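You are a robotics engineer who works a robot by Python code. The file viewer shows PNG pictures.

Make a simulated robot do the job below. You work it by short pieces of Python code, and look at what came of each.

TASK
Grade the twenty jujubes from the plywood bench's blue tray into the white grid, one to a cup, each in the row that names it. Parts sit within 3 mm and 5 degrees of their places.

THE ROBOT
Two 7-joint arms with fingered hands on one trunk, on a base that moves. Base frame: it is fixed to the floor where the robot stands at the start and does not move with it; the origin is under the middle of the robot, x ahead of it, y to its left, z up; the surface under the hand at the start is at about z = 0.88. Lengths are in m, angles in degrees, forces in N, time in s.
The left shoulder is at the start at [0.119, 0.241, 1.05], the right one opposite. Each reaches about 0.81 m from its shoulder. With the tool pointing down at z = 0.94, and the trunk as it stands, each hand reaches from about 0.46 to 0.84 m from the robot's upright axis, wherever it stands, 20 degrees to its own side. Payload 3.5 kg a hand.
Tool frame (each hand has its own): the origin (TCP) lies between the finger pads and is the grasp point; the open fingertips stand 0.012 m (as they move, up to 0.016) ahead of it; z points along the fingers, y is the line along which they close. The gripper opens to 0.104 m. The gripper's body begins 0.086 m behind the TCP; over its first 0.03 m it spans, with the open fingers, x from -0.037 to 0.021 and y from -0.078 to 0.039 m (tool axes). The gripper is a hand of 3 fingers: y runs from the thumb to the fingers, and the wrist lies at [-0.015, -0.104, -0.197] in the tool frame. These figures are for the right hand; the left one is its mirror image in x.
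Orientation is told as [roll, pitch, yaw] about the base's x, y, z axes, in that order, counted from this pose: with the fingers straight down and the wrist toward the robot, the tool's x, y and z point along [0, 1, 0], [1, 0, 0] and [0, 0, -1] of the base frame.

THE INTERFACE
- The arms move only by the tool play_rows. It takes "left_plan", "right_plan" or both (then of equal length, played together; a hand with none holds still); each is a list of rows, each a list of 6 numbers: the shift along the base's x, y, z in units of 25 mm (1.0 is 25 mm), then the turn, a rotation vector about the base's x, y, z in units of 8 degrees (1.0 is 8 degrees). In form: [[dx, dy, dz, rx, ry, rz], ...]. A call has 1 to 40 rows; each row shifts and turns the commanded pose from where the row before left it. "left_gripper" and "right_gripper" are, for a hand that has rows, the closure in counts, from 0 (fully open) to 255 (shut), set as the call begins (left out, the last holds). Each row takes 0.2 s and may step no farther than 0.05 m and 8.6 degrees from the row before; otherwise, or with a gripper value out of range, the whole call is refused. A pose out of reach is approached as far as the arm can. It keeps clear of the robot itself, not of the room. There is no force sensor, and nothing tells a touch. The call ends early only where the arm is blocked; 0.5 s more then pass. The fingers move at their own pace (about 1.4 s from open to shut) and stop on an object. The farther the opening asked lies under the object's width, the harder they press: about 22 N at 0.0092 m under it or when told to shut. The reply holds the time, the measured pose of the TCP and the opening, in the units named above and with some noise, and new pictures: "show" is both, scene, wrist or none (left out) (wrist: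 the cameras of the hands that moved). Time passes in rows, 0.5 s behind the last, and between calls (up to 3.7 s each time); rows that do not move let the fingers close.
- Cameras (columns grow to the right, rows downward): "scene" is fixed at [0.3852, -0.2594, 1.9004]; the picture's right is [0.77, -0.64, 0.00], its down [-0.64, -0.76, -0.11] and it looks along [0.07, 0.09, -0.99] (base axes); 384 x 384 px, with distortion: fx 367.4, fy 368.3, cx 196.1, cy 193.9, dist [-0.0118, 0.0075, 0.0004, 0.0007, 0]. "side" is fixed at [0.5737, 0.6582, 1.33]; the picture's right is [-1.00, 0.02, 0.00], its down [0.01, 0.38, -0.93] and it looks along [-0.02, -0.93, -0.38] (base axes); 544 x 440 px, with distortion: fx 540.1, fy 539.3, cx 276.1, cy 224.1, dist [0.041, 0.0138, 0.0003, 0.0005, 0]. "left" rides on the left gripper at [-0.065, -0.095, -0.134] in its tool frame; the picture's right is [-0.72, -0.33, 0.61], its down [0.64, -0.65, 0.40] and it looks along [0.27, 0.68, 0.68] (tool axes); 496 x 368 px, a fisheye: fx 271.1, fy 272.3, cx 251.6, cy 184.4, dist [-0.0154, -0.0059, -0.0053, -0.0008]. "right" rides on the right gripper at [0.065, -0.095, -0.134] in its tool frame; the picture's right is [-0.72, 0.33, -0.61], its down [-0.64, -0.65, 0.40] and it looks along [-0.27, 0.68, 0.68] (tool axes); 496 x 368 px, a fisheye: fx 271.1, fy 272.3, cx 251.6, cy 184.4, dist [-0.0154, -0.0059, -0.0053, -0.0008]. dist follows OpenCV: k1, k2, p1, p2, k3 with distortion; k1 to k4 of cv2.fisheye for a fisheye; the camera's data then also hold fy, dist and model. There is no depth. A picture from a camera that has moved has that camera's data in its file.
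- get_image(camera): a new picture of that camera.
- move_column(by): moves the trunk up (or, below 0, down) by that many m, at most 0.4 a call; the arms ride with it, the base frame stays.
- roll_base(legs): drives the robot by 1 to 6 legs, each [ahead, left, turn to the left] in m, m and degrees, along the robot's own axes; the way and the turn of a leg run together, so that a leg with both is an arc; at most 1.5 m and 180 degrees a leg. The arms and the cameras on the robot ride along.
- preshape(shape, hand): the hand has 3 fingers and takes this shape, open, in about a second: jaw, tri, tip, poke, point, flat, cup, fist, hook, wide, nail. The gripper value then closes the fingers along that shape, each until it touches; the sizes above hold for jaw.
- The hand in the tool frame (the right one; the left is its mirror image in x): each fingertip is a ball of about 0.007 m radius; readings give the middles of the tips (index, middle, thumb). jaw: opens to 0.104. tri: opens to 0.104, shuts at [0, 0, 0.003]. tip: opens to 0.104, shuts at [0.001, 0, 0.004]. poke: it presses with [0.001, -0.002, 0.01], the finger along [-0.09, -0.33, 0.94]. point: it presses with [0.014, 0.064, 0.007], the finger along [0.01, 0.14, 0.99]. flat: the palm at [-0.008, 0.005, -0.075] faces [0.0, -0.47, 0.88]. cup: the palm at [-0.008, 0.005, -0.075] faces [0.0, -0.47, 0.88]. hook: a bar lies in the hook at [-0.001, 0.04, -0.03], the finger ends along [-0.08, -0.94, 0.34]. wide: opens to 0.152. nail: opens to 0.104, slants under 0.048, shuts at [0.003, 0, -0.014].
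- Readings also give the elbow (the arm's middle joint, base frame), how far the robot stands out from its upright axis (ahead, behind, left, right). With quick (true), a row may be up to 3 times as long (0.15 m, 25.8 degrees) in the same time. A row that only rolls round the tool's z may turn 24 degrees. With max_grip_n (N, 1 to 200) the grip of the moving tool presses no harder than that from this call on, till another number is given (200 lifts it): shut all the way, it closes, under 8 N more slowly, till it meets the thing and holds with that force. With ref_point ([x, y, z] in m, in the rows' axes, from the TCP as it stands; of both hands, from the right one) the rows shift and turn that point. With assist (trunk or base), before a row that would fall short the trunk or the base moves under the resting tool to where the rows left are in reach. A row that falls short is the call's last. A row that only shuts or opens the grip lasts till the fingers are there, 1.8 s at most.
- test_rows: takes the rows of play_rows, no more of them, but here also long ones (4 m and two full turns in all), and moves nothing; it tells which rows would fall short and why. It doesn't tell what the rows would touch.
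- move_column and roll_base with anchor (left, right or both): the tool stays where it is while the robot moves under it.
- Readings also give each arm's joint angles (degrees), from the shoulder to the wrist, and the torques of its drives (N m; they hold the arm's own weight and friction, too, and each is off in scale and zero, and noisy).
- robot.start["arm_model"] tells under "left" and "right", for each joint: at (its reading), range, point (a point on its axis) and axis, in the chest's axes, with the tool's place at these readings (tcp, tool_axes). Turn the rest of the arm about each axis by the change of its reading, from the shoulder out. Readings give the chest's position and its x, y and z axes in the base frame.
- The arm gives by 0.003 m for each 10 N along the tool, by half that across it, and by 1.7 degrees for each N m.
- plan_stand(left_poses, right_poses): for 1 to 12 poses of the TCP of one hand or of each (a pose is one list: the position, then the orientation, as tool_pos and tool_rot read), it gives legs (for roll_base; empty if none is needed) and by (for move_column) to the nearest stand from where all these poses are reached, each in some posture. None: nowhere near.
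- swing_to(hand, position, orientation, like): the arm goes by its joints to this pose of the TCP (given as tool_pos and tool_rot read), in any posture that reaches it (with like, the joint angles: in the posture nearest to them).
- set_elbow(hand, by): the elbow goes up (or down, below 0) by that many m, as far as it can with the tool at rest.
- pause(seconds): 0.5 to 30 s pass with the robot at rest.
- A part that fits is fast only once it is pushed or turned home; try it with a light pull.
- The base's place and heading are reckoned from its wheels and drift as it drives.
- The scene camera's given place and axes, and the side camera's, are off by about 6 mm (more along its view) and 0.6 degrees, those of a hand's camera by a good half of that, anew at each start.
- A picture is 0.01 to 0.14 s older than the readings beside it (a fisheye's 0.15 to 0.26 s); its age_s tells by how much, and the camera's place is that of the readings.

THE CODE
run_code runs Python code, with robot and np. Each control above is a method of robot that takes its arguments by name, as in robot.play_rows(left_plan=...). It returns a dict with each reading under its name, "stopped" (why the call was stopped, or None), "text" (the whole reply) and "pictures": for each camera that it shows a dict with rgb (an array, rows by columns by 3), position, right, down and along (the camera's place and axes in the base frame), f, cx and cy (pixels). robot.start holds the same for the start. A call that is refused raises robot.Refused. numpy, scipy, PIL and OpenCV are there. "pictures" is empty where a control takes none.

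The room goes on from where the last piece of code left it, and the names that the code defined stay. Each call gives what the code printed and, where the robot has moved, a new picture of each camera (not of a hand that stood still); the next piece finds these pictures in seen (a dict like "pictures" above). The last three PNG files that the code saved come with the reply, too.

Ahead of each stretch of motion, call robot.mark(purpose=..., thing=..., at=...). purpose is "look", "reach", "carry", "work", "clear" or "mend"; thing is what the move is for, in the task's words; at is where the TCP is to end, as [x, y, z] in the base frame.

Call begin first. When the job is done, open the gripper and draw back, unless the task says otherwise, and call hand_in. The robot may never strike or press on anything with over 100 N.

Request:
begin()

```text
The code runs in /workdir/runs/start0.
time_s: 0.0
left_tool_pos: [0.51, 0.0681, 1.2174]
left_tool_rot: [0.0, 0.0, 0.0]
left_grip_width: 0.1035
left_shape: jaw
left_fingertips: [[-0.0059, 0.0583, 0.0034], [0.0112, 0.0582, 0.0038], [-0.0003, -0.0589, 0.0017]]
left_joint angles: [141.4, 14.5, -63.4, 77.3, 82.1, -115.2, 60.7]
left_joint torques: [9.8, 0.59, 3.73, -0.8, -0.49, 0.22, 0.05]
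left_elbow: [0.3544, 0.2909, 1.2327]
right_tool_pos: [0.4597, -0.3329, 1.1649]
right_tool_rot: [0.1, 0.0, -0.1]
right_grip_width: 0.1037
right_shape: jaw
right_fingertips: [[0.0064, 0.0587, 0.0027], [-0.0114, 0.0591, 0.0041], [-0.0001, -0.0584, 0.0016]]
right_joint angles: [133.6, 60.9, -56.8, 103.4, 91.2, -115.2, 41.4]
right_joint torques: [8.67, -3.14, 3.61, -1.33, -0.33, 0.54, 0.03]
right_elbow: [0.2616, -0.4926, 1.1405]
trunk travel left (down, up): [-0.15, 0.604]
robot x, y, heading: [-0.0014, 0.0007, 0.1]
stands out: [0.586, 0.24, 0.366, 0.566]
chest position: [0.1001, 0.0003, 1.0557]
chest axes: [[0.9606, 0.0, -0.2779], [0.0, 1.0, 0.0], [0.2779, 0.0, 0.9606]]
at 0 s; pictures: scene, right, left, side
```

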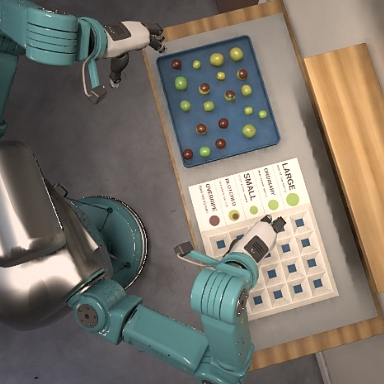

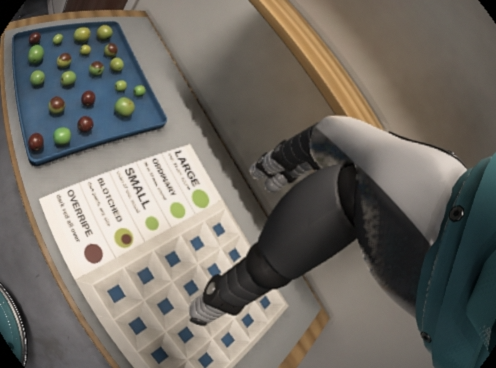

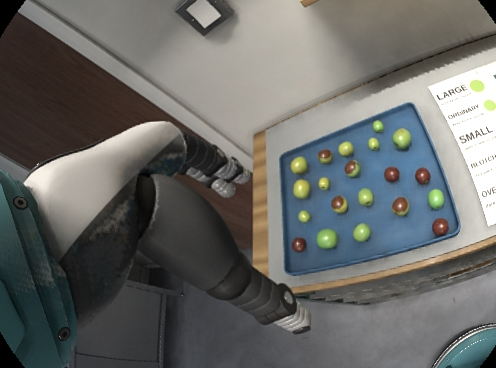

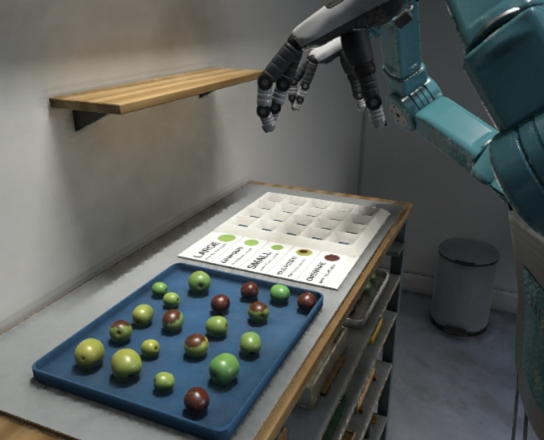

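```python
from PIL import Image
import cv2, os, json
print(os.getcwd(), os.listdir('.'))
S=robot.start
print({k:(v if k not in('pictures','arm_model') else '..') for k,v in S.items()})
P=S['pictures']
for k,v in P.items():
    print(k,{a:b for a,b in v.items() if a!='rgb'})
def big(rgb,box,s,name):
    im=Image.fromarray(rgb).crop(box)
    im=im.resize((int(im.width*s),int(im.height*s)),Image.BICUBIC); im.save(name)
big(P['scene']['rgb'],(140,20,350,330),4,'a.png')
big(P['right']['rgb'],(0,0,330,368),3,'b.png')
big(P['side']['rgb'],(20,170,420,440),3,'c.png')
print(S['arm_model'])
```

```text
/workdir/runs/start0 ['now.json', '.link', '.new', '.mark', '.shown', 'printed.txt', 'pics']
{'stopped': None, 'text': 'time_s: 0.0\nleft_tool_pos: [0.51, 0.0681, 1.2174]\nleft_tool_rot: [0.0, 0.0, 0.0]\nleft_grip_width: 0.1035\nleft_shape: jaw\nleft_fingertips: [[-0.0059, 0.0583, 0.0034], [0.0112, 0.0582, 0.0038], [-0.0003, -0.0589, 0.0017]]\nleft_joint angles: [141.4, 14.5, -63.4, 77.3, 82.1, -115.2, 60.7]\nleft_joint torques: [9.8, 0.59, 3.73, -0.8, -0.49, 0.22, 0.05]\nleft_elbow: [0.3544, 0.2909, 1.2327]\nright_tool_pos: [0.4597, -0.3329, 1.1649]\nright_tool_rot: [0.1, 0.0, -0.1]\nright_grip_width: 0.1037\nright_shape: jaw\nright_fingertips: [[0.0064, 0.0587, 0.0027], [-0.0114, 0.0591, 0.0041], [-0.0001, -0.0584, 0.0016]]\nright_joint angles: [133.6, 60.9, -56.8, 103.4, 91.2, -115.2, 41.4]\nright_joint torques: [8.67, -3.14, 3.61, -1.33, -0.33, 0.54, 0.03]\nright_elbow: [0.2616, -0.4926, 1.1405]\ntrunk travel left (down, up): [-0.15, 0.604]\nrobot x, y, heading: [-0.0014, 0.0007, 0.1]\nstands out: [0.586, 0.24, 0.366, 0.566]\nchest position: [0.1001, 0.0003, 1.0557]\nchest axes: [[0.9606, 0.0, -0.2779], [0.0, 1.0, 0.0], [0.2779, 0.0, 0.9606]]', 'time_s': 0.0, 'left_tool_pos': [0.51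, 0.0681, 1.2174], 'left_tool_rot': [0.0, 0.0, 0.0], 'left_grip_width': 0.1035, 'left_shape': 'jaw', 'left_fingertips': [[-0.0059, 0.0583, 0.0034], [0.0112, 0.0582, 0.0038], [-0.0003, -0.0589, 0.0017]], 'left_joint angles': [141.4, 14.5, -63.4, 77.3, 82.1, -115.2, 60.7], 'left_joint torques': [9.8, 0.59, 3.73, -0.8, -0.49, 0.22, 0.05], 'left_elbow': [0.3544, 0.2909, 1.2327], 'right_tool_pos': [0.4597, -0.3329, 1.1649], 'right_tool_rot': [0.1, 0.0, -0.1], 'right_grip_width': 0.1037, 'right_shape': 'jaw', 'right_fingertips': [[0.0064, 0.0587, 0.0027], [-0.0114, 0.0591, 0.0041], [-0.0001, -0.0584, 0.0016]], 'right_joint angles': [133.6, 60.9, -56.8, 103.4, 91.2, -115.2, 41.4], 'right_joint torques': [8.67, -3.14, 3.61, -1.33, -0.33, 0.54, 0.03], 'right_elbow': [0.2616, -0.4926, 1.1405], 'trunk travel left (down, up)': [-0.15, 0.604], 'robot x, y, heading': [-0.0014, 0.0007, 0.1], 'stands out': [0.586, 0.24, 0.366, 0.566], 'chest position': [0.1001, 0.0003, 1.0557], 'chest axes': [[0.9606, 0.0, -0.2779], [0.0, 1.0, 0.0], [0.2779, 0.0, 0.9606]], 'pictures': '..', 'arm_model': '..'}
scene {'position': array([ 0.3852, -0.2594,  1.9004]), 'right': array([ 0.7685, -0.6399,  0.    ]), 'down': array([-0.6356, -0.7634, -0.1148]), 'along': array([ 0.0734,  0.0882, -0.9934]), 'f': 367.4, 'cx': 196.1, 'cy': 193.9, 'fy': 368.3, 'dist': array([-0.0118,  0.0075,  0.0004,  0.0007,  0.    ]), 'model': 'radial', 'age_s': 0.117}
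right {'position': array([ 0.3644, -0.2672,  1.2985]), 'right': array([ 0.3265, -0.7181,  0.6145]), 'down': array([-0.6521, -0.6418, -0.4035]), 'along': array([ 0.6842, -0.2689, -0.6779]), 'f': 271.1, 'cx': 251.6, 'cy': 184.4, 'fy': 272.3, 'dist': array([-0.0154, -0.0059, -0.0053, -0.0008]), 'model': 'fisheye', 'age_s': 0.207}
left {'position': array([0.4147, 0.004 , 1.3507]), 'right': array([-0.3259, -0.7201, -0.6126]), 'down': array([-0.6534,  0.6398, -0.4047]), 'along': array([ 0.6833,  0.2683, -0.6791]), 'f': 271.1, 'cx': 251.6, 'cy': 184.4, 'fy': 272.3, 'dist': array([-0.0154, -0.0059, -0.0053, -0.0008]), 'model': 'fisheye', 'age_s': 0.169}
side {'position': array([0.5737, 0.6582, 1.33  ]), 'right': array([-0.9998,  0.0179,  0.    ]), 'down': array([ 0.0068,  0.3774, -0.926 ]), 'along': array([-0.0166, -0.9259, -0.3774]), 'f': 540.1, 'cx': 276.1, 'cy': 224.1, 'fy': 539.3, 'dist': array([0.041 , 0.0138, 0.0003, 0.0005, 0.    ]), 'model': 'radial', 'age_s': 0.104}
{'left': {'at': [141.45, 14.49, -63.36, 77.33, 82.1, -115.17, 60.71], 'range': [[-66.0, 170.0], [-23.0, 147.0], [-147.0, 147.0], [2.0, 144.0], [-164.0, 164.0], [-115.0, 115.0], [-172.0, 172.0]], 'point': [[0.02, 0.1735, 0.0], [0.02, 0.2405, 0.0], [0.0746, 0.2632, 0.0685], [0.1959, 0.2911, 0.2414], [0.2076, 0.2332, 0.3141], [0.1936, 0.0838, 0.4294], [0.2376, 0.0838, 0.3964]], 'axis': [[0.0, -1.0, 0.0], [-0.7821, 0.0, 0.6232], [-0.6034, -0.2502, -0.7572], [0.769, -0.4341, -0.4693], [0.0738, 0.7895, -0.6093], [-0.5233, -0.4895, -0.6975], [-0.7997, -0.0005, 0.6004]], 'slides': [False, False, False, False, False, False, False], 'tcp': [0.3487, 0.0688, 0.2689], 'tool_axes': [[-0.0006, 1.0, 0.0002], [0.9608, 0.0005, 0.2774], [0.2774, 0.0003, -0.9608]]}, 'right': {'at': [133.58, 60.88, -56.85, 103.43, 91.17, -115.17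, 41.4], 'range': [[-66.0, 170.0], [-23.0, 147.0], [-147.0, 147.0], [2.0, 144.0], [-164.0, 164.0], [-115.0, 115.0], [-172.0, 172.0]], 'point': [[0.02, -0.1735, 0.0], [0.02, -0.2405, 0.0], [0.0519, -0.3196, 0.0303], [0.1307, -0.4923, 0.127], [0.1475, -0.4606, 0.2135], [0.1602, -0.3472, 0.3645], [0.2042, -0.3472, 0.3315]], 'axis': [[0.0, -1.0, 0.0], [0.6894, 0.0, -0.7244], [0.3525, -0.8736, 0.3354], [-0.9233, -0.2661, 0.2771], [0.0668, 0.5992, 0.7978], [0.397, -0.7495, 0.5297], [0.8001, -0.0001, -0.5999]], 'slides': [False, False, False, False, False, False, False], 'tcp': [0.3153, -0.3322, 0.2041], 'tool_axes': [[-0.0005, 1.0, -0.0008], [0.9606, 0.0007, 0.278], [0.278, -0.0006, -0.9606]]}}
at 0 s; pictures: a.png, b.png, c.png
```

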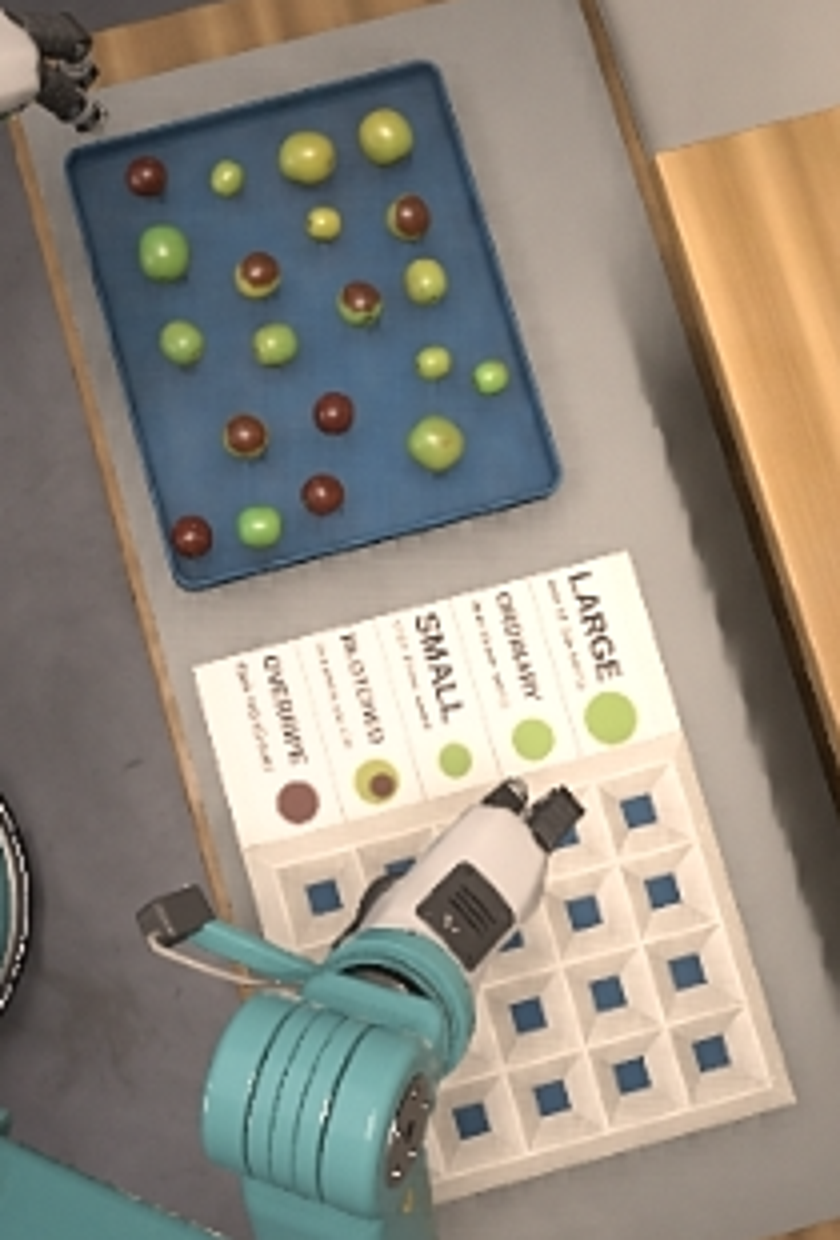

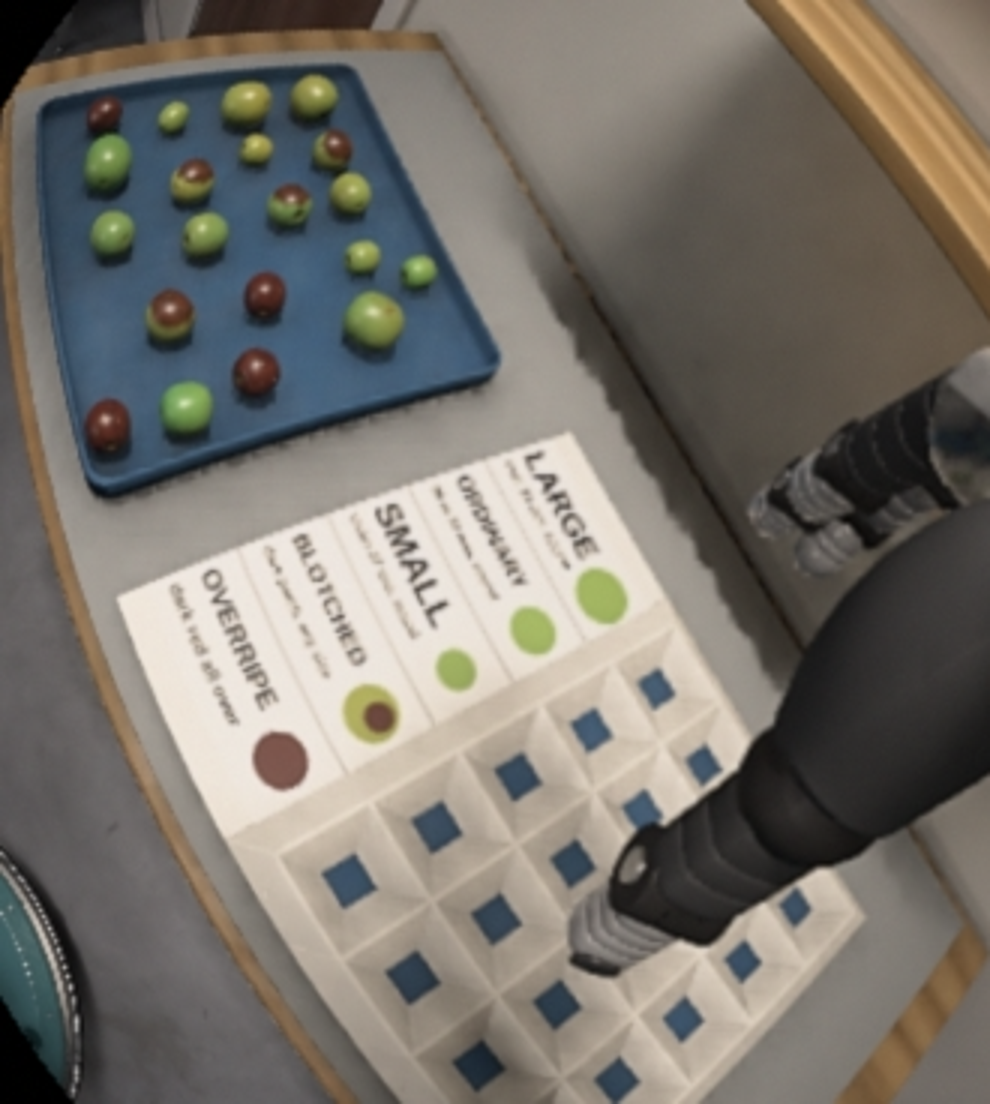

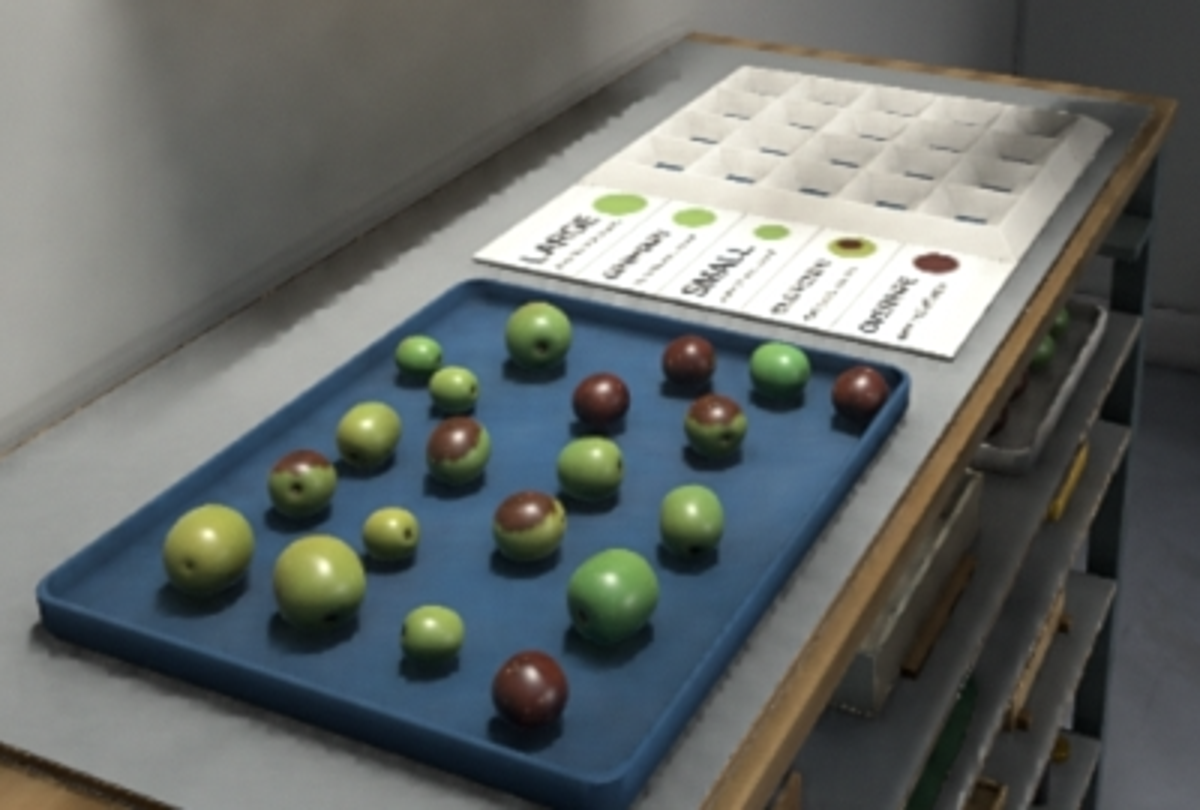

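```python
def grab(cam,n=6):
    ims=[];
    for i in range(n):
        r=robot.get_image(camera=cam)
        p=r['pictures'][cam]; ims.append(p['rgb'].astype(float))
    p=dict(p); p['rgb']=np.clip(np.mean(ims,0)+.5,0,255).astype(np.uint8)
    return p
A={c:grab(c) for c in ['scene','side','left','right']}
def Rm(p): return np.array([p['right'],p['down'],p['along']],float)
def proj(p,X):
    X=np.atleast_2d(np.array(X,float)); c=(X-p['position'])@Rm(p).T
    d=p['dist']
    if p['model']=='fisheye':
        r=np.hypot(c[:,0],c[:,1]); th=np.arctan2(r,c[:,2])
        td=th*(1+d[0]*th**2+d[1]*th**4+d[2]*th**6+d[3]*th**8)
        x=c[:,0]/np.maximum(r,1e-9)*td;y=c[:,1]/np.maximum(r,1e-9)*td
    else:
        a=c[:,0]/c[:,2];b=c[:,1]/c[:,2];r2=a*a+b*b
        k=1+d[0]*r2+d[1]*r2**2+d[4]*r2**3
        x=a*k+2*d[2]*a*b+d[3]*(r2+2*a*a); y=b*k+d[2]*(r2+2*b*b)+2*d[3]*a*b
    return np.stack([x*p['f']+p['cx'],y*p['fy']+p['cy']],1)
def ray(p,uv):
    uv=np.atleast_2d(np.array(uv,float))
    x=(uv[:,0]-p['cx'])/p['f'];y=(uv[:,1]-p['cy'])/p['fy'];d=p['dist']
    if p['model']=='fisheye':
        td=np.hypot(x,y);th=td.copy()
        for i in range(20): th=td/(1+d[0]*th**2+d[1]*th**4+d[2]*th**6+d[3]*th**8)
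        s=np.sin(th)/np.maximum(td,1e-9)
        c=np.stack([x*s,y*s,np.cos(th)],1)
    else:
        a=x.copy();b=y.copy()
        for i in range(10):
            r2=a*a+b*b;k=1+d[0]*r2+d[1]*r2**2+d[4]*r2**3
            a,b=(x-2*d[2]*a*b-d[3]*(r2+2*a*a))/k,(y-d[2]*(r2+2*b*b)-2*d[3]*a*b)/k
        c=np.stack([a,b,np.ones_like(a)],1)
    w=c@np.linalg.inv(Rm(p)).T
    return w/np.linalg.norm(w,axis=1)[:,None]
def onz(p,uv,z):
    w=ray(p,uv); t=(z-p['position'][2])/w[:,2]
    return p['position']+w*t[:,None]
def tri(obs):
    M=np.zeros((3,3));b=np.zeros(3)
    for p,uv in obs:
        w=ray(p,uv)[0];Q=np.eye(3)-np.outer(w,w);M+=Q;b+=Q@p['position']
    return np.linalg.solve(M,b)
def ortho(p,z,xr,yr,res=0.0005,ang=0,org=(0,0)):
    # top view: up = bench away, right = -lateral
    a=np.radians(ang);e1=np.array([np.cos(a),np.sin(a)]);e2=np.array([-np.sin(a),np.cos(a)])
    xs=np.arange(xr[1],xr[0],-res);ys=np.arange(yr[1],yr[0],-res)
    Xg,Yg=np.meshgrid(xs,ys,indexing='ij')
    W=np.array(org)+Xg[...,None]*e1+Yg[...,None]*e2
    W=np.concatenate([W,np.full(Xg.shape+(1,),z)],-1).reshape(-1,3)
    uv=proj(p,W).reshape(Xg.shape+(2,)).astype(np.float32)
    return cv2.remap(p['rgb'],uv[...,0],uv[...,1],cv2.INTER_CUBIC)
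o=[ortho(A[c],0.88,(0.25,0.8),(-0.4,0.45),0.001,ang=-24) for c in ['scene','side','left','right']]
Image.fromarray(np.vstack([np.hstack(o[:2]),np.hstack(o[2:])])).save('a.png')
big(A['left']['rgb'],(240,50,496,310),4,'b.png')
big(A['right']['rgb'],(30,130,230,300),5,'c.png')
```

```text
at 0 s; pictures: a.png, b.png, c.png
```

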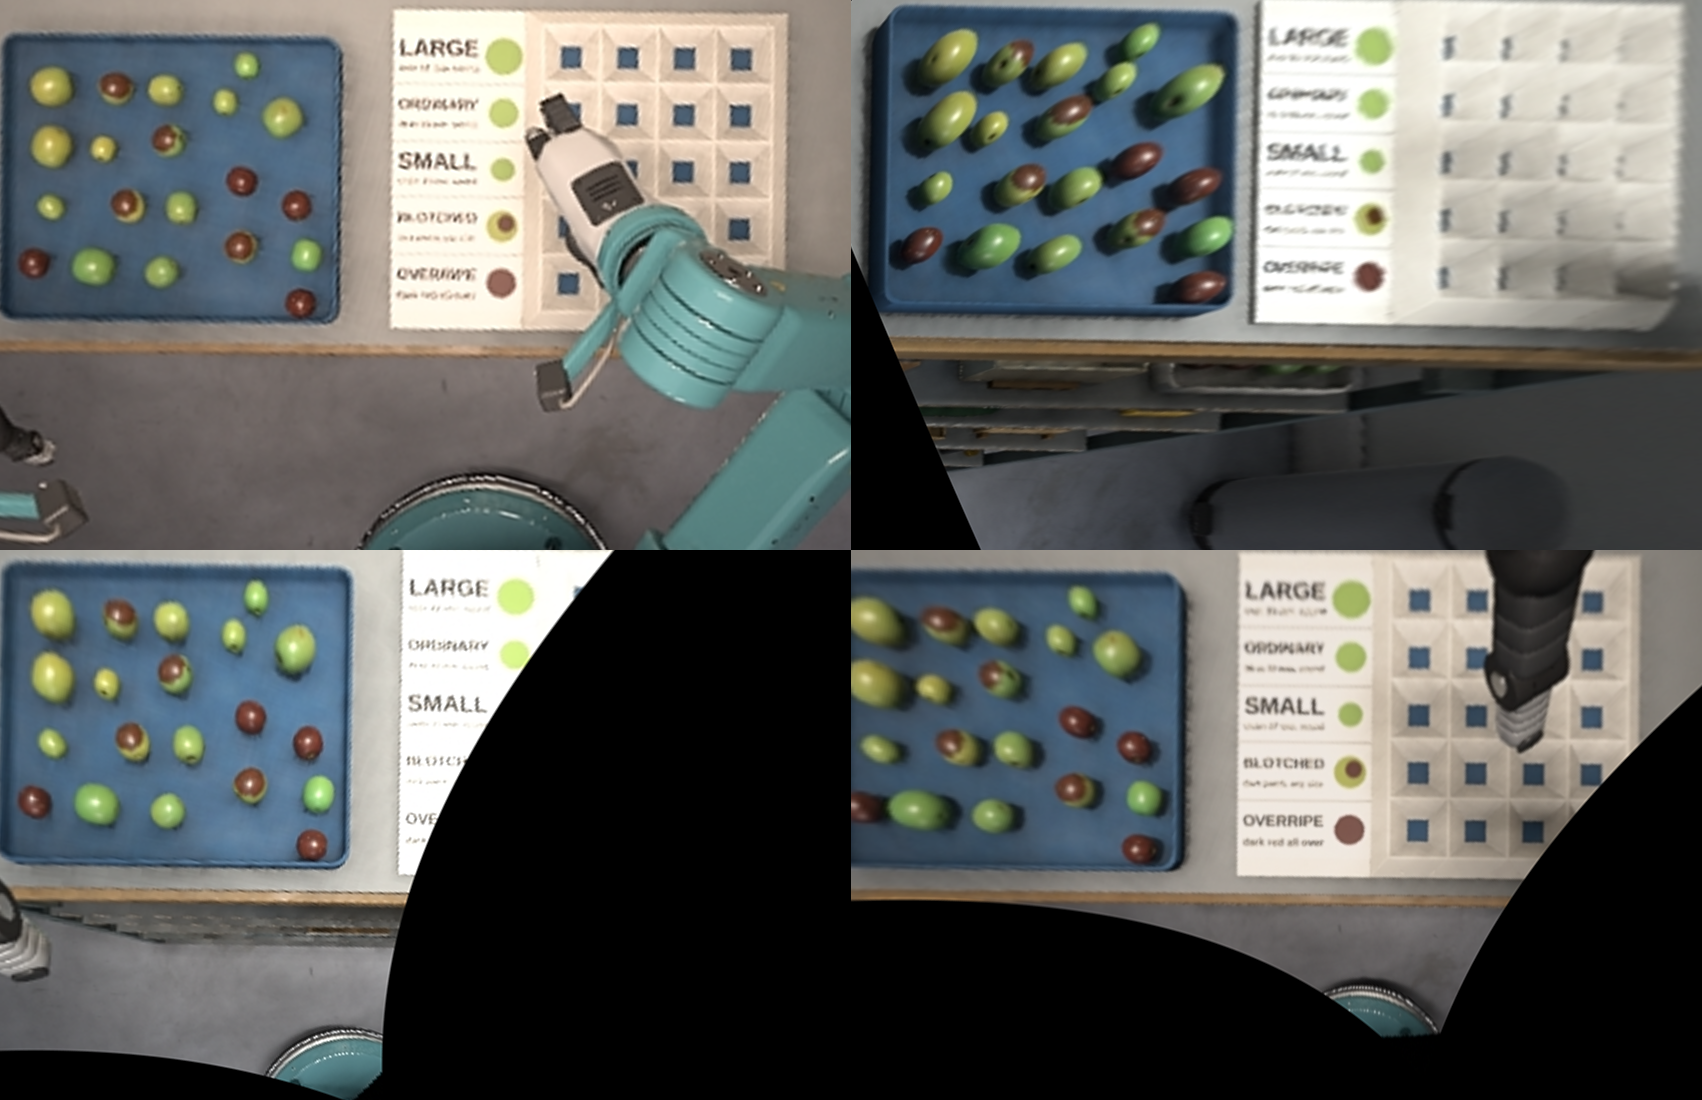

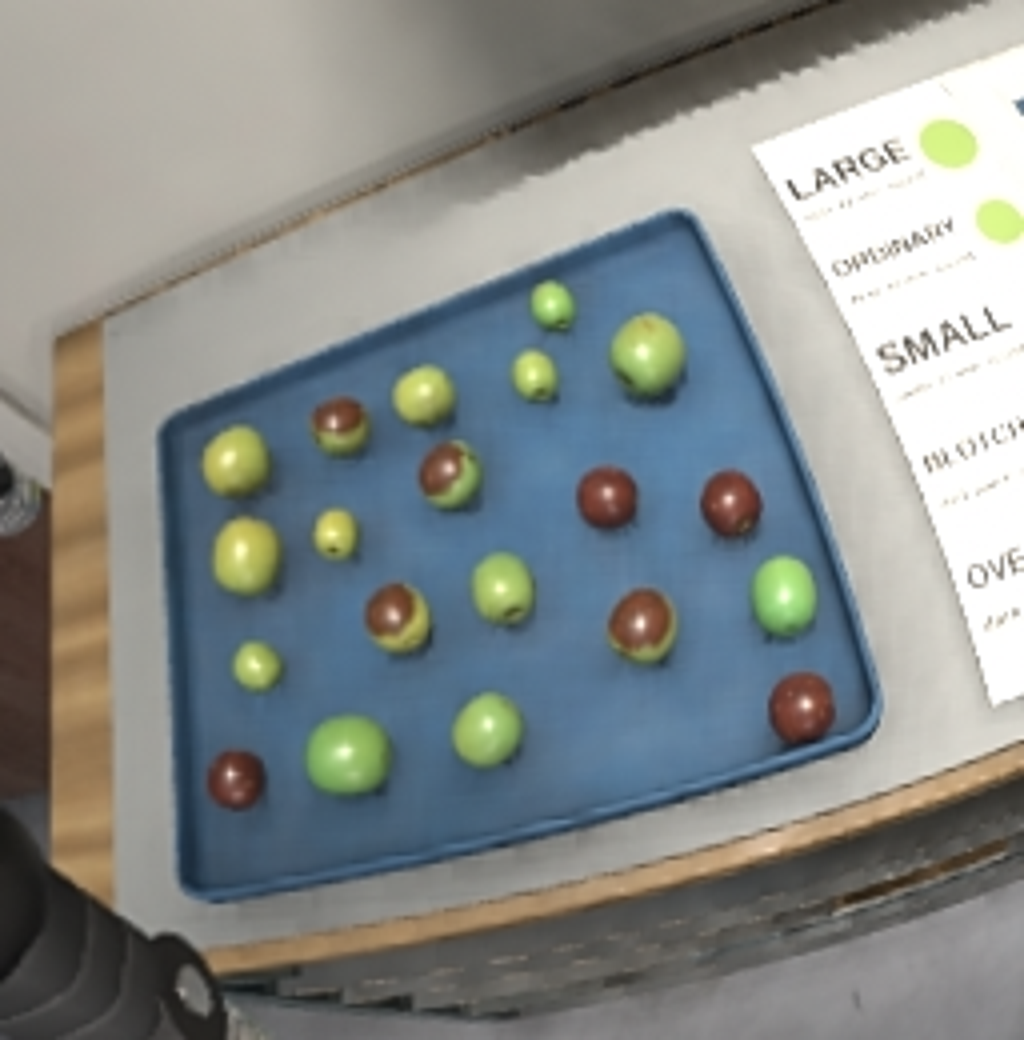

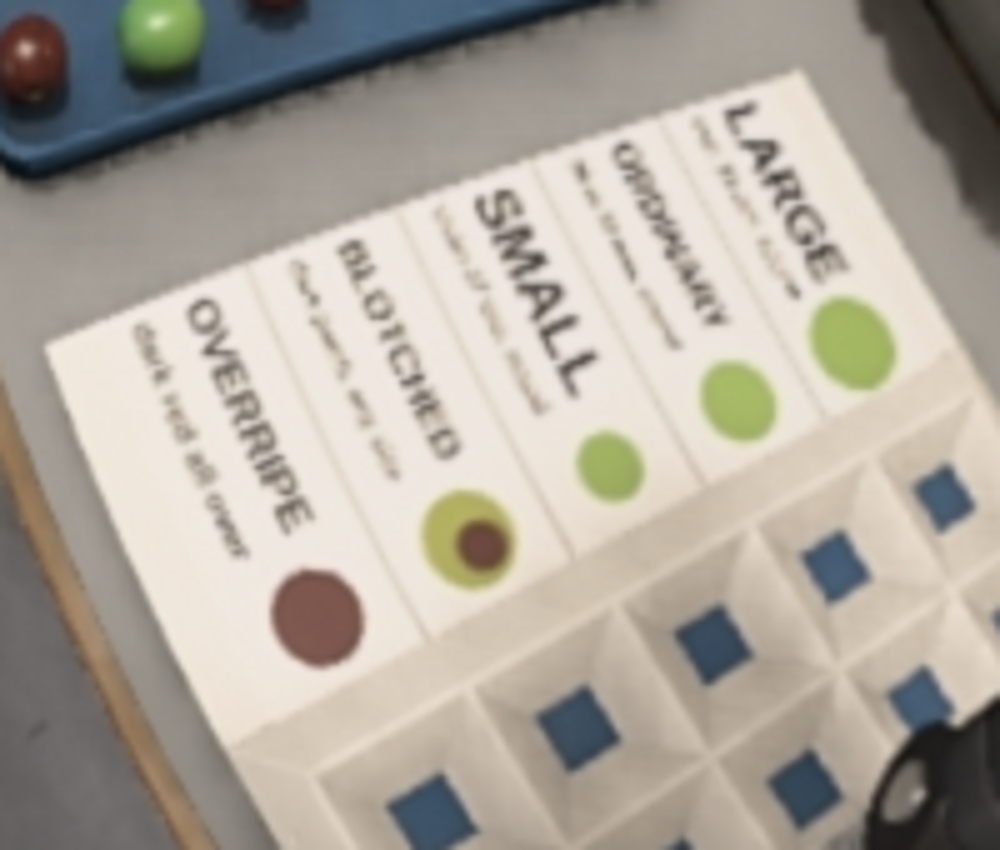

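```python
from scipy import ndimage as ndi
from scipy.optimize import least_squares
from scipy.spatial.transform import Rotation as Rot
ANG=-24
def b2w(u,v,ang=ANG):
    a=np.radians(ang); return np.array([u*np.cos(a)-v*np.sin(a),u*np.sin(a)+v*np.cos(a)])
def w2b(x,y,ang=ANG): return b2w(x,y,-ang)
# px in the scene ortho -> rough
fr={'L1':(52,86),'L2':(51,146),'L3':(93,267),'L4':(283,117),
'O1':(165,89),'O2':(181,208),'O3':(162,271),'O4':(306,255),
'S1':(50,207),'S2':(103,148),'S3':(225,102),'S4':(246,65),
'B1':(116,87),'B2':(168,140),'B3':(127,205),'B4':(240,246),
'R1':(33,263),'R2':(241,181),'R3':(296,205),'R4':(300,303)}
F0={}
for k,(c,r) in fr.items():
    xy=b2w(0.8-r*.001,0.45-c*.001); uv=proj(A['scene'],[*xy,0.88])
    F0[k]=onz(A['scene'],uv,0.895)[0]
def blobs(p,s=4,thr=None):
    im=cv2.resize(p['rgb'],None,fx=s,fy=s,interpolation=cv2.INTER_CUBIC).astype(float)
    R,G,B=im[...,0],im[...,1],im[...,2]
    sc=(np.maximum(R,G*0.85)-B)/(R+G+B+30)
    return im,sc
vis=[]
for c in ['scene','side','left','right']:
    im,sc=blobs(A[c])
    uv=proj(A[c],list(F0.values()))
    x0,y0=(uv.min(0)-25).clip(0).astype(int)*4;x1,y1=(uv.max(0)+25).astype(int)*4
    v=im.clip(0,255).astype(np.uint8).copy()
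    m=(sc>-0.02).astype(np.uint8)
    cs,_=cv2.findContours(m,cv2.RETR_LIST,cv2.CHAIN_APPROX_NONE)
    cv2.drawContours(v,cs,-1,(255,255,255),1)
    for k,q in zip(F0,uv):
        q=((q+.5)*4).astype(int);cv2.circle(v,tuple(map(int,q)),3,(255,0,255),-1);cv2.putText(v,k,(int(q[0])+8,int(q[1])),0,0.6,(255,255,0),1)
    vis.append(v[y0:y1,x0:x1])
H=max(v.shape[0] for v in vis)
pad=lambda v:np.pad(v,((0,H-v.shape[0]),(0,0),(0,0)))
Image.fromarray(np.hstack([pad(vis[0]),pad(vis[1])])).save('a.png')
Image.fromarray(np.hstack([pad(vis[2]),pad(vis[3])])).save('b.png')
```

```text
at 0 s; pictures: a.png, b.png
```

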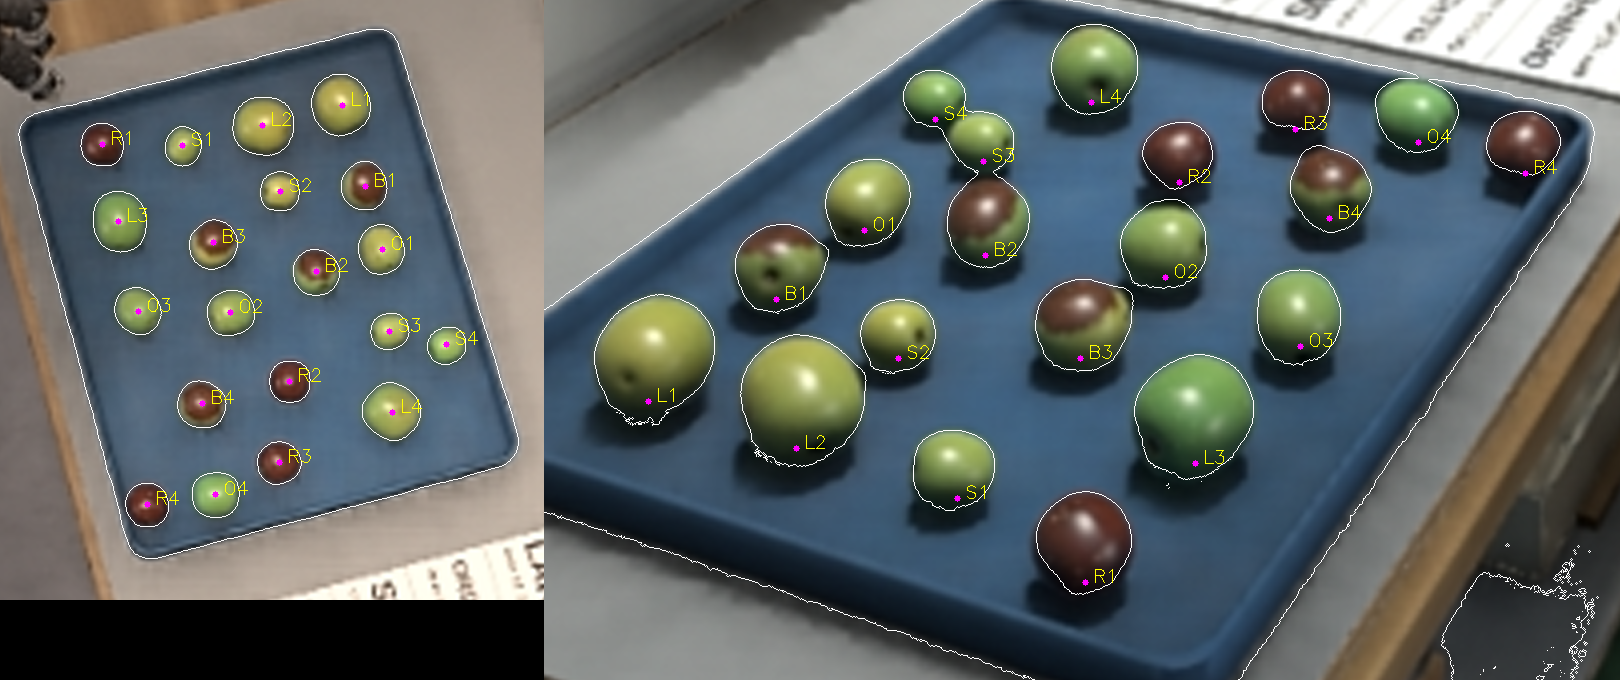

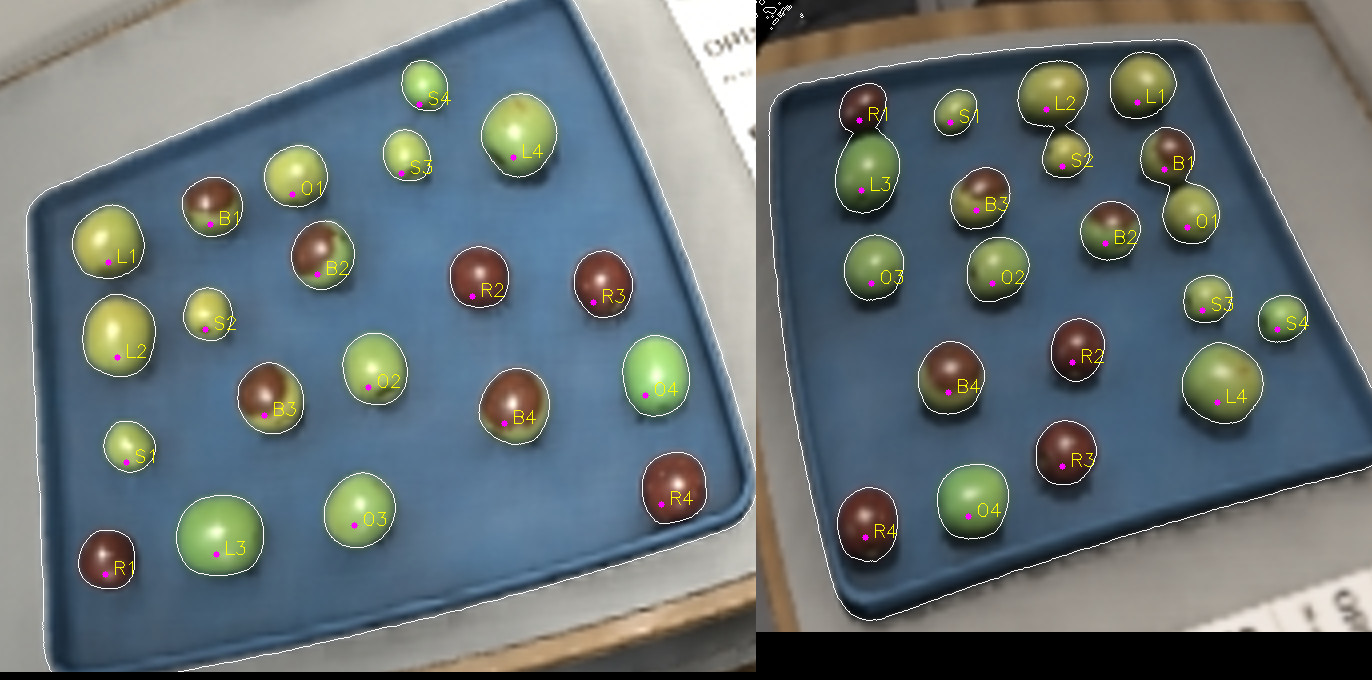

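```python
def fit_blob(p,uv,rpx,score=None,it=3):
    # radial edge finder; returns centre, ellipse, edge points
    im=p['rgb'].astype(float)
    if score is None:
        R,G,B=im[...,0],im[...,1],im[...,2]
        score=(0.75*R+0.25*G-B*0.75)
    c=np.array(uv,float)
    for _ in range(it):
        th=np.linspace(0,2*np.pi,48,endpoint=False);rs=np.arange(0.45*rpx,1.55*rpx,0.1)
        X=c[0]+np.cos(th)[:,None]*rs;Y=c[1]+np.sin(th)[:,None]*rs
        v=ndi.map_coordinates(score,[Y,X],order=3,mode='nearest')
        g=-ndi.gaussian_filter1d(v,4,axis=1,order=1,mode='nearest')
        i=g.argmax(1);r=rs[i]
        pts=np.stack([c[0]+np.cos(th)*r,c[1]+np.sin(th)*r],1)
        def res(q):
            d=pts-q[:2];a=np.arctan2(d[:,1],d[:,0])
            return np.hypot(*d.T)-(q[2]+q[3]*np.cos(2*a)+q[4]*np.sin(2*a))
        s=least_squares(lambda q:np.r_[res(q),q[3]*.5,q[4]*.5],[*c,np.median(r),0,0],loss='cauchy',f_scale=0.3)
        c=s.x[:2]
    return c,s.x,pts
def normscore(p):
    im=p['rgb'].astype(float);R,G,B=im[...,0],im[...,1],im[...,2]
    return np.clip((np.maximum(R,G*0.85)-B)/(R+G+B+30),-0.3,0.12)
RAD={'L':0.019,'O':0.015,'S':0.012,'B':0.015,'R':0.014}
def pxr(p,X,r):
    d=np.array(X)-p['position'];D=np.linalg.norm(d)
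    if p['model']=='fisheye': return p['f']*r/D*1.05
    return p['f']*r/(d@p['along'])
OBS={};ELL={}
vis=[]
for c in ['scene','side','left','right']:
    p=A[c];v=cv2.resize(p['rgb'],None,fx=4,fy=4,interpolation=cv2.INTER_CUBIC)
    uvs=[]
    for k in F0:
        X=onz(A['scene'],proj(A['scene'],F0[k]),0.895+(0 if c=='scene' else 0.014))[0]
        uv=proj(p,X)[0]
        cc,q,pts=fit_blob(p,uv,pxr(p,X,RAD[k[0]]),normscore(p),it=5)
        OBS[(c,k)]=cc;ELL[(c,k)]=(q,pts);uvs.append(cc)
        a=np.linspace(0,2*np.pi,60);r=q[2]+q[3]*np.cos(2*a)+q[4]*np.sin(2*a)
        cv2.polylines(v,[((np.stack([cc[0]+r*np.cos(a),cc[1]+r*np.sin(a)],1)+.5)*4).astype(np.int32)],True,(255,255,255),1)
    uv=np.array(uvs)
    x0,y0=(uv.min(0)-25).clip(0).astype(int)*4;x1,y1=(uv.max(0)+25).astype(int)*4
    vis.append(v[y0:y1,x0:x1])
H=max(v.shape[0] for v in vis)
Image.fromarray(np.hstack([pad(vis[0]),pad(vis[1])])).save('a.png')
Image.fromarray(np.hstack([pad(vis[2]),pad(vis[3])])).save('b.png')
for k in F0:
    X=tri([(A[c],OBS[(c,k)]) for c in A]); print(k,X.round(4),[ (proj(A[c],X)[0]-OBS[(c,k)]).round(1).tolist() for c in A])
```

```text
L1 [0.8033 0.0635 0.9115] [[0.8, -0.5], [1.8, -0.9], [-0.9, 1.6], [0.7, 0.6]]
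L2 [0.7509 0.087  0.9106] [[0.7, -0.5], [1.2, -1.3], [-0.8, 1.6], [0.5, 0.8]]
L3 [0.6272 0.0975 0.9102] [[0.7, -0.3], [1.2, -0.8], [-1.1, 1.1], [0.3, 0.8]]
L4 [ 0.6836 -0.129   0.9117] [[0.5, -0.2], [1.2, -0.8], [-1.2, 1.1], [0.6, 0.8]]
O1 [ 0.7564 -0.0351  0.9077] [[0.7, -0.3], [1.2, -1.0], [-1.1, 1.6], [0.7, 0.7]]
O2 [ 0.6451 -0.0035  0.9076] [[0.6, -0.2], [1.1, -0.9], [-1.3, 1.1], [0.3, 0.9]]
O3 [0.5963 0.04   0.9064] [[0.7, -0.2], [1.0, -1.0], [-1.3, 1.2], [0.2, 0.9]]
O4 [ 0.5535 -0.0959  0.9077] [[0.7, -0.1], [1.1, -1.0], [-1.5, 1.1], [0.4, 1.0]]
S1 [0.6993 0.1141 0.9036] [[0.7, -0.4], [1.4, -0.7], [-0.8, 1.3], [0.5, 0.5]]
S2 [0.7301 0.0441 0.9045] [[0.6, -0.4], [1.2, -1.1], [-1.1, 1.5], [0.6, 0.8]]
S3 [ 0.7226 -0.0838  0.9046] [[0.6, -0.1], [1.0, -1.0], [-1.2, 1.4], [0.6, 0.7]]
S4 [ 0.7467 -0.1174  0.9061] [[0.8, -0.3], [1.6, -0.9], [-1.2, 1.6], [0.6, 0.7]]
B1 [0.7776 0.0079 0.9076] [[0.7, -0.3], [1.5, -1.0], [-1.0, 1.6], [0.7, 0.6]]
B2 [ 0.7098 -0.0189  0.9075] [[0.6, -0.2], [1.2, -0.7], [-1.0, 1.2], [0.5, 0.5]]
B3 [0.6684 0.0433 0.9065] [[0.7, -0.3], [1.4, -0.8], [-1.1, 1.3], [0.4, 0.7]]
B4 [ 0.5867 -0.0407  0.9068] [[0.5, -0.1], [0.8, -1.1], [-1.5, 1.2], [0.4, 1.1]]
R1 [0.6552 0.1511 0.9062] [[0.6, -0.4], [1.3, -0.8], [-0.9, 1.1], [0.3, 0.7]]
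R2 [ 0.645  -0.0673  0.9071] [[0.6, -0.1], [1.1, -0.8], [-1.2, 1.2], [0.5, 0.6]]
R3 [ 0.6011 -0.1066  0.9079] [[0.5, -0.1], [1.0, -0.8], [-1.4, 1.0], [0.6, 0.9]]
R4 [ 0.5124 -0.0715  0.9076] [[0.6, 0.0], [1.0, -0.8], [-1.4, 0.8], [0.2, 0.8]]
at 0 s; pictures: a.png, b.png
```

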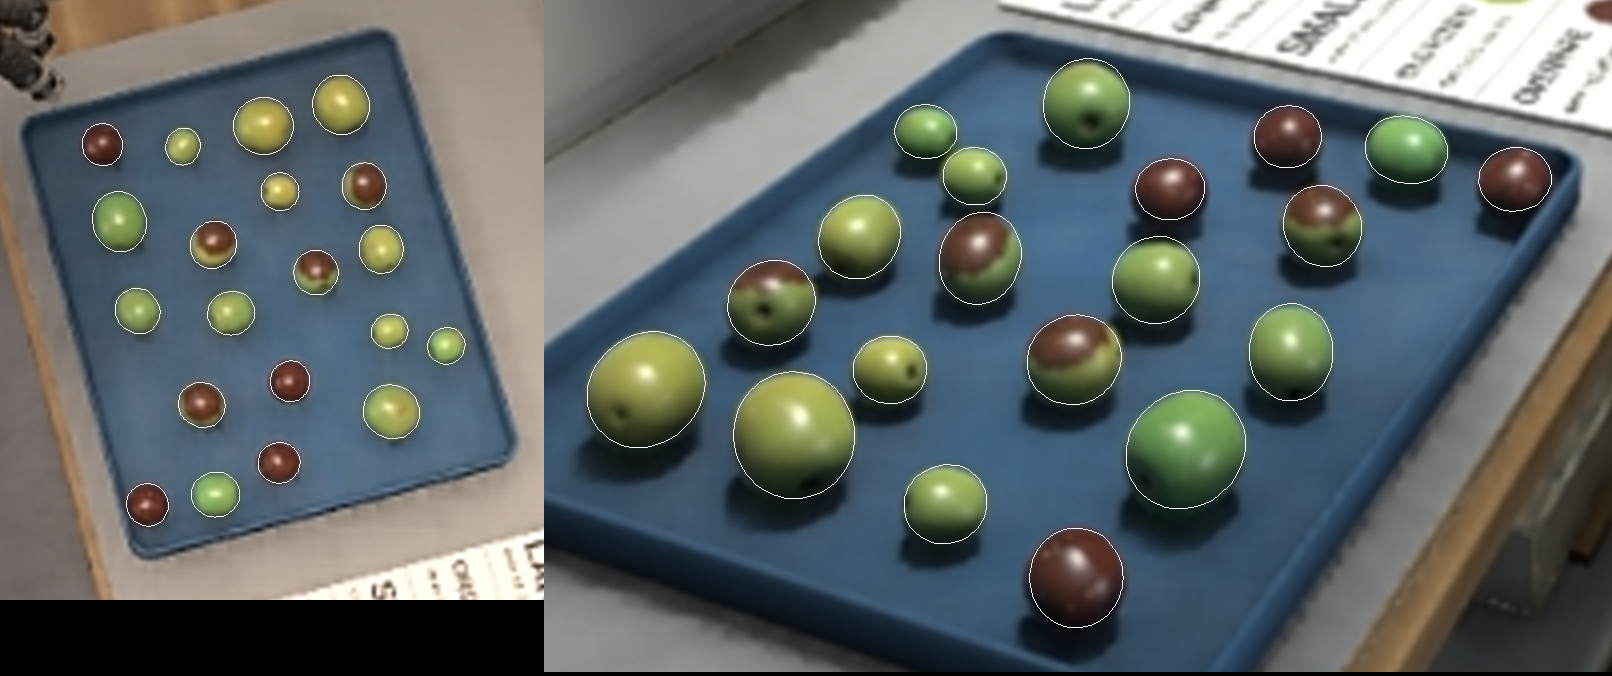

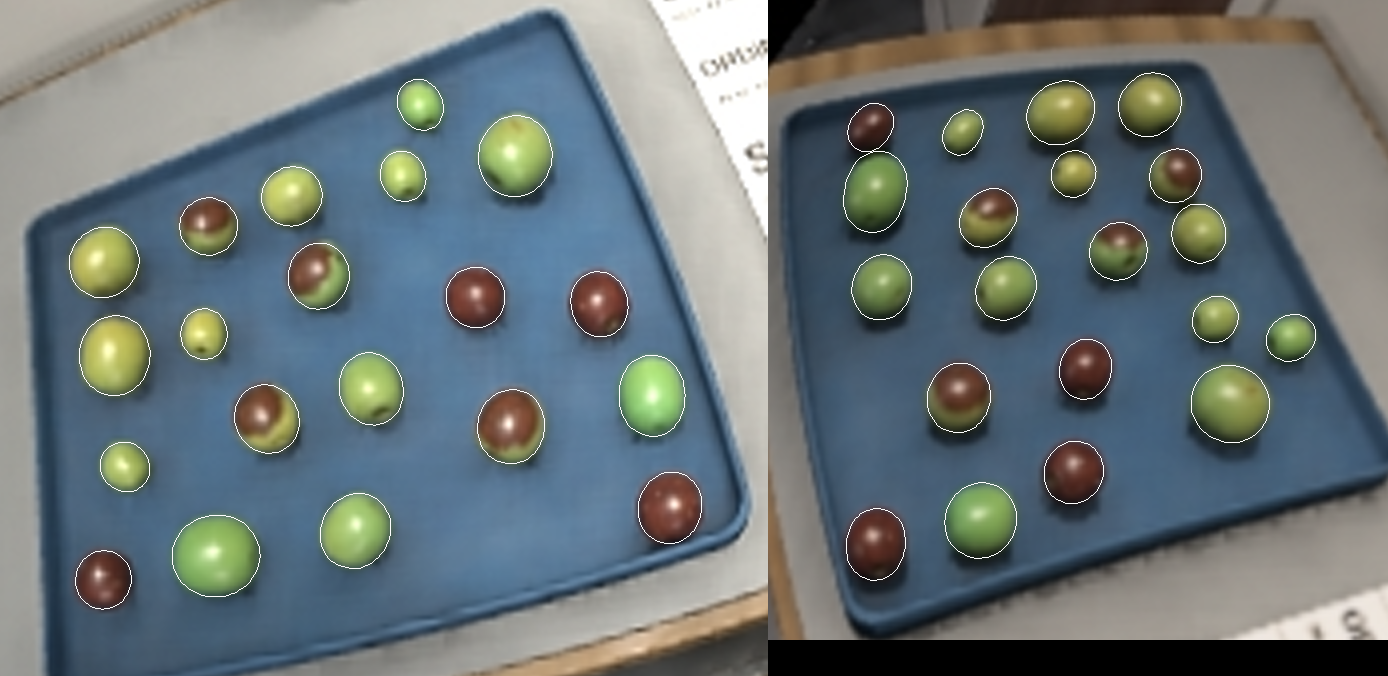

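```python
def centroids(p,score,thr,minA=3,s=4):
    sc=cv2.resize(score.astype(np.float32),None,fx=s,fy=s,interpolation=cv2.INTER_CUBIC)
    lab,n=ndi.label(sc>thr); out=[]
    for i,sl in enumerate(ndi.find_objects(lab)):
        m=lab[sl]==i+1
        if m.sum()<minA*s*s or m.sum()>3000*s*s: continue
        yy,xx=np.nonzero(m);out.append([(xx.mean()+sl[1].start+.5)/s-.5,(yy.mean()+sl[0].start+.5)/s-.5,m.sum()/s/s])
    return np.array(out)
CUP0={}
for i in range(5):
    for j in range(4):
        xy=b2w(0.8-(58+56.5*i)*.001,0.45-(571-0.6*i+56.6*j)*.001)
        CUP0[f'C{i}{j}']=onz(A['scene'],proj(A['scene'],[*xy,0.88]),0.892)[0]
DOT0={}
for i,(c,r) in enumerate([(504,56),(504,113),(502,170),(501,226),(501,283)]):
    xy=b2w(0.8-r*.001,0.45-c*.001);DOT0[f'D{i}']=onz(A['scene'],proj(A['scene'],[*xy,0.88]),0.892)[0]
vis=[]
for c in ['scene','right','left','side']:
    p=A[c];im=p['rgb'].astype(float);v=cv2.resize(p['rgb'],None,fx=4,fy=4,interpolation=cv2.INTER_CUBIC)
    if c in('scene','right'):
        ce=centroids(p,im[...,2]-im[...,0],5)
        for k,X in CUP0.items():
            uv=proj(p,X)[0];d=np.hypot(*(ce[:,:2]-uv).T);i=d.argmin();ea=(2*pxr(p,X,0.0105))**2
            if d[i]<5: print(c,k,d[i].round(1),(ce[i,2]/ea).round(2)); OBS[(c,k)]=ce[i,:2]
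    for k,X in DOT0.items():
        uv=proj(p,X)[0]
        if c=='left' and k>'D0': continue
        ce=centroids(p,-im[...,2]/ndi.maximum_filter(im[...,2],25),-0.72,minA=8)
        d=np.hypot(*(ce[:,:2]-uv).T);i=d.argmin()
        if d[i]<8: OBS[(c,k)]=ce[i,:2];print(c,k,d[i].round(1),ce[i,2])
    for (cc,k),uv in OBS.items():
        if cc==c and k[0] in 'CD': cv2.circle(v,tuple(map(int,(uv+.5)*4)),2,(255,0,0),-1)
    vis.append(v)
Image.fromarray(vis[0][600:1350,700:1400]).save('a.png')
Image.fromarray(vis[1][550:,100:1200]).save('b.png')
Image.fromarray(cv2.resize(vis[3][720:1200,680:1640],None,fx=1.7,fy=1.7)).save('c.png')
```

```text
scene C00 0.3 0.74
scene C01 0.1 0.74
scene C02 0.1 0.75
scene C03 0.4 0.75
scene C10 2.4 0.18
scene C11 0.1 0.75
scene C12 0.2 0.75
scene C13 0.4 0.78
scene C21 2.9 0.08
scene C22 0.3 0.76
scene C23 0.5 0.74
scene C30 2.4 0.16
scene C33 0.6 0.72
scene C40 0.3 0.75
scene D0 0.1 136.4375
scene D1 0.3 85.375
scene D2 0.3 57.3125
scene D3 0.2 98.125
scene D4 0.1 91.1875
right C00 1.9 0.63
right C01 1.8 0.61
right C03 1.4 0.57
right C10 2.0 0.71
right C11 1.8 0.69
right C13 1.4 0.64
right C20 2.0 0.73
right C21 1.9 0.71
right C23 1.3 0.7
right C30 2.2 0.77
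right C31 2.0 0.75
right C32 1.6 0.73
right C33 1.2 0.73
right C40 2.2 0.84
right C41 1.9 0.78
right C42 1.7 0.73
right D0 1.6 244.375
right D1 2.0 188.1875
right D2 1.6 146.8125
right D3 1.2 293.375
right D4 1.8 290.875
left D0 1.9 129.9375
side D0 1.6 101.0
side D1 1.9 67.9375
side D2 1.7 48.75
side D3 1.6 89.125
side D4 2.1 85.9375
at 0 s; pictures: a.png, b.png, c.png
```

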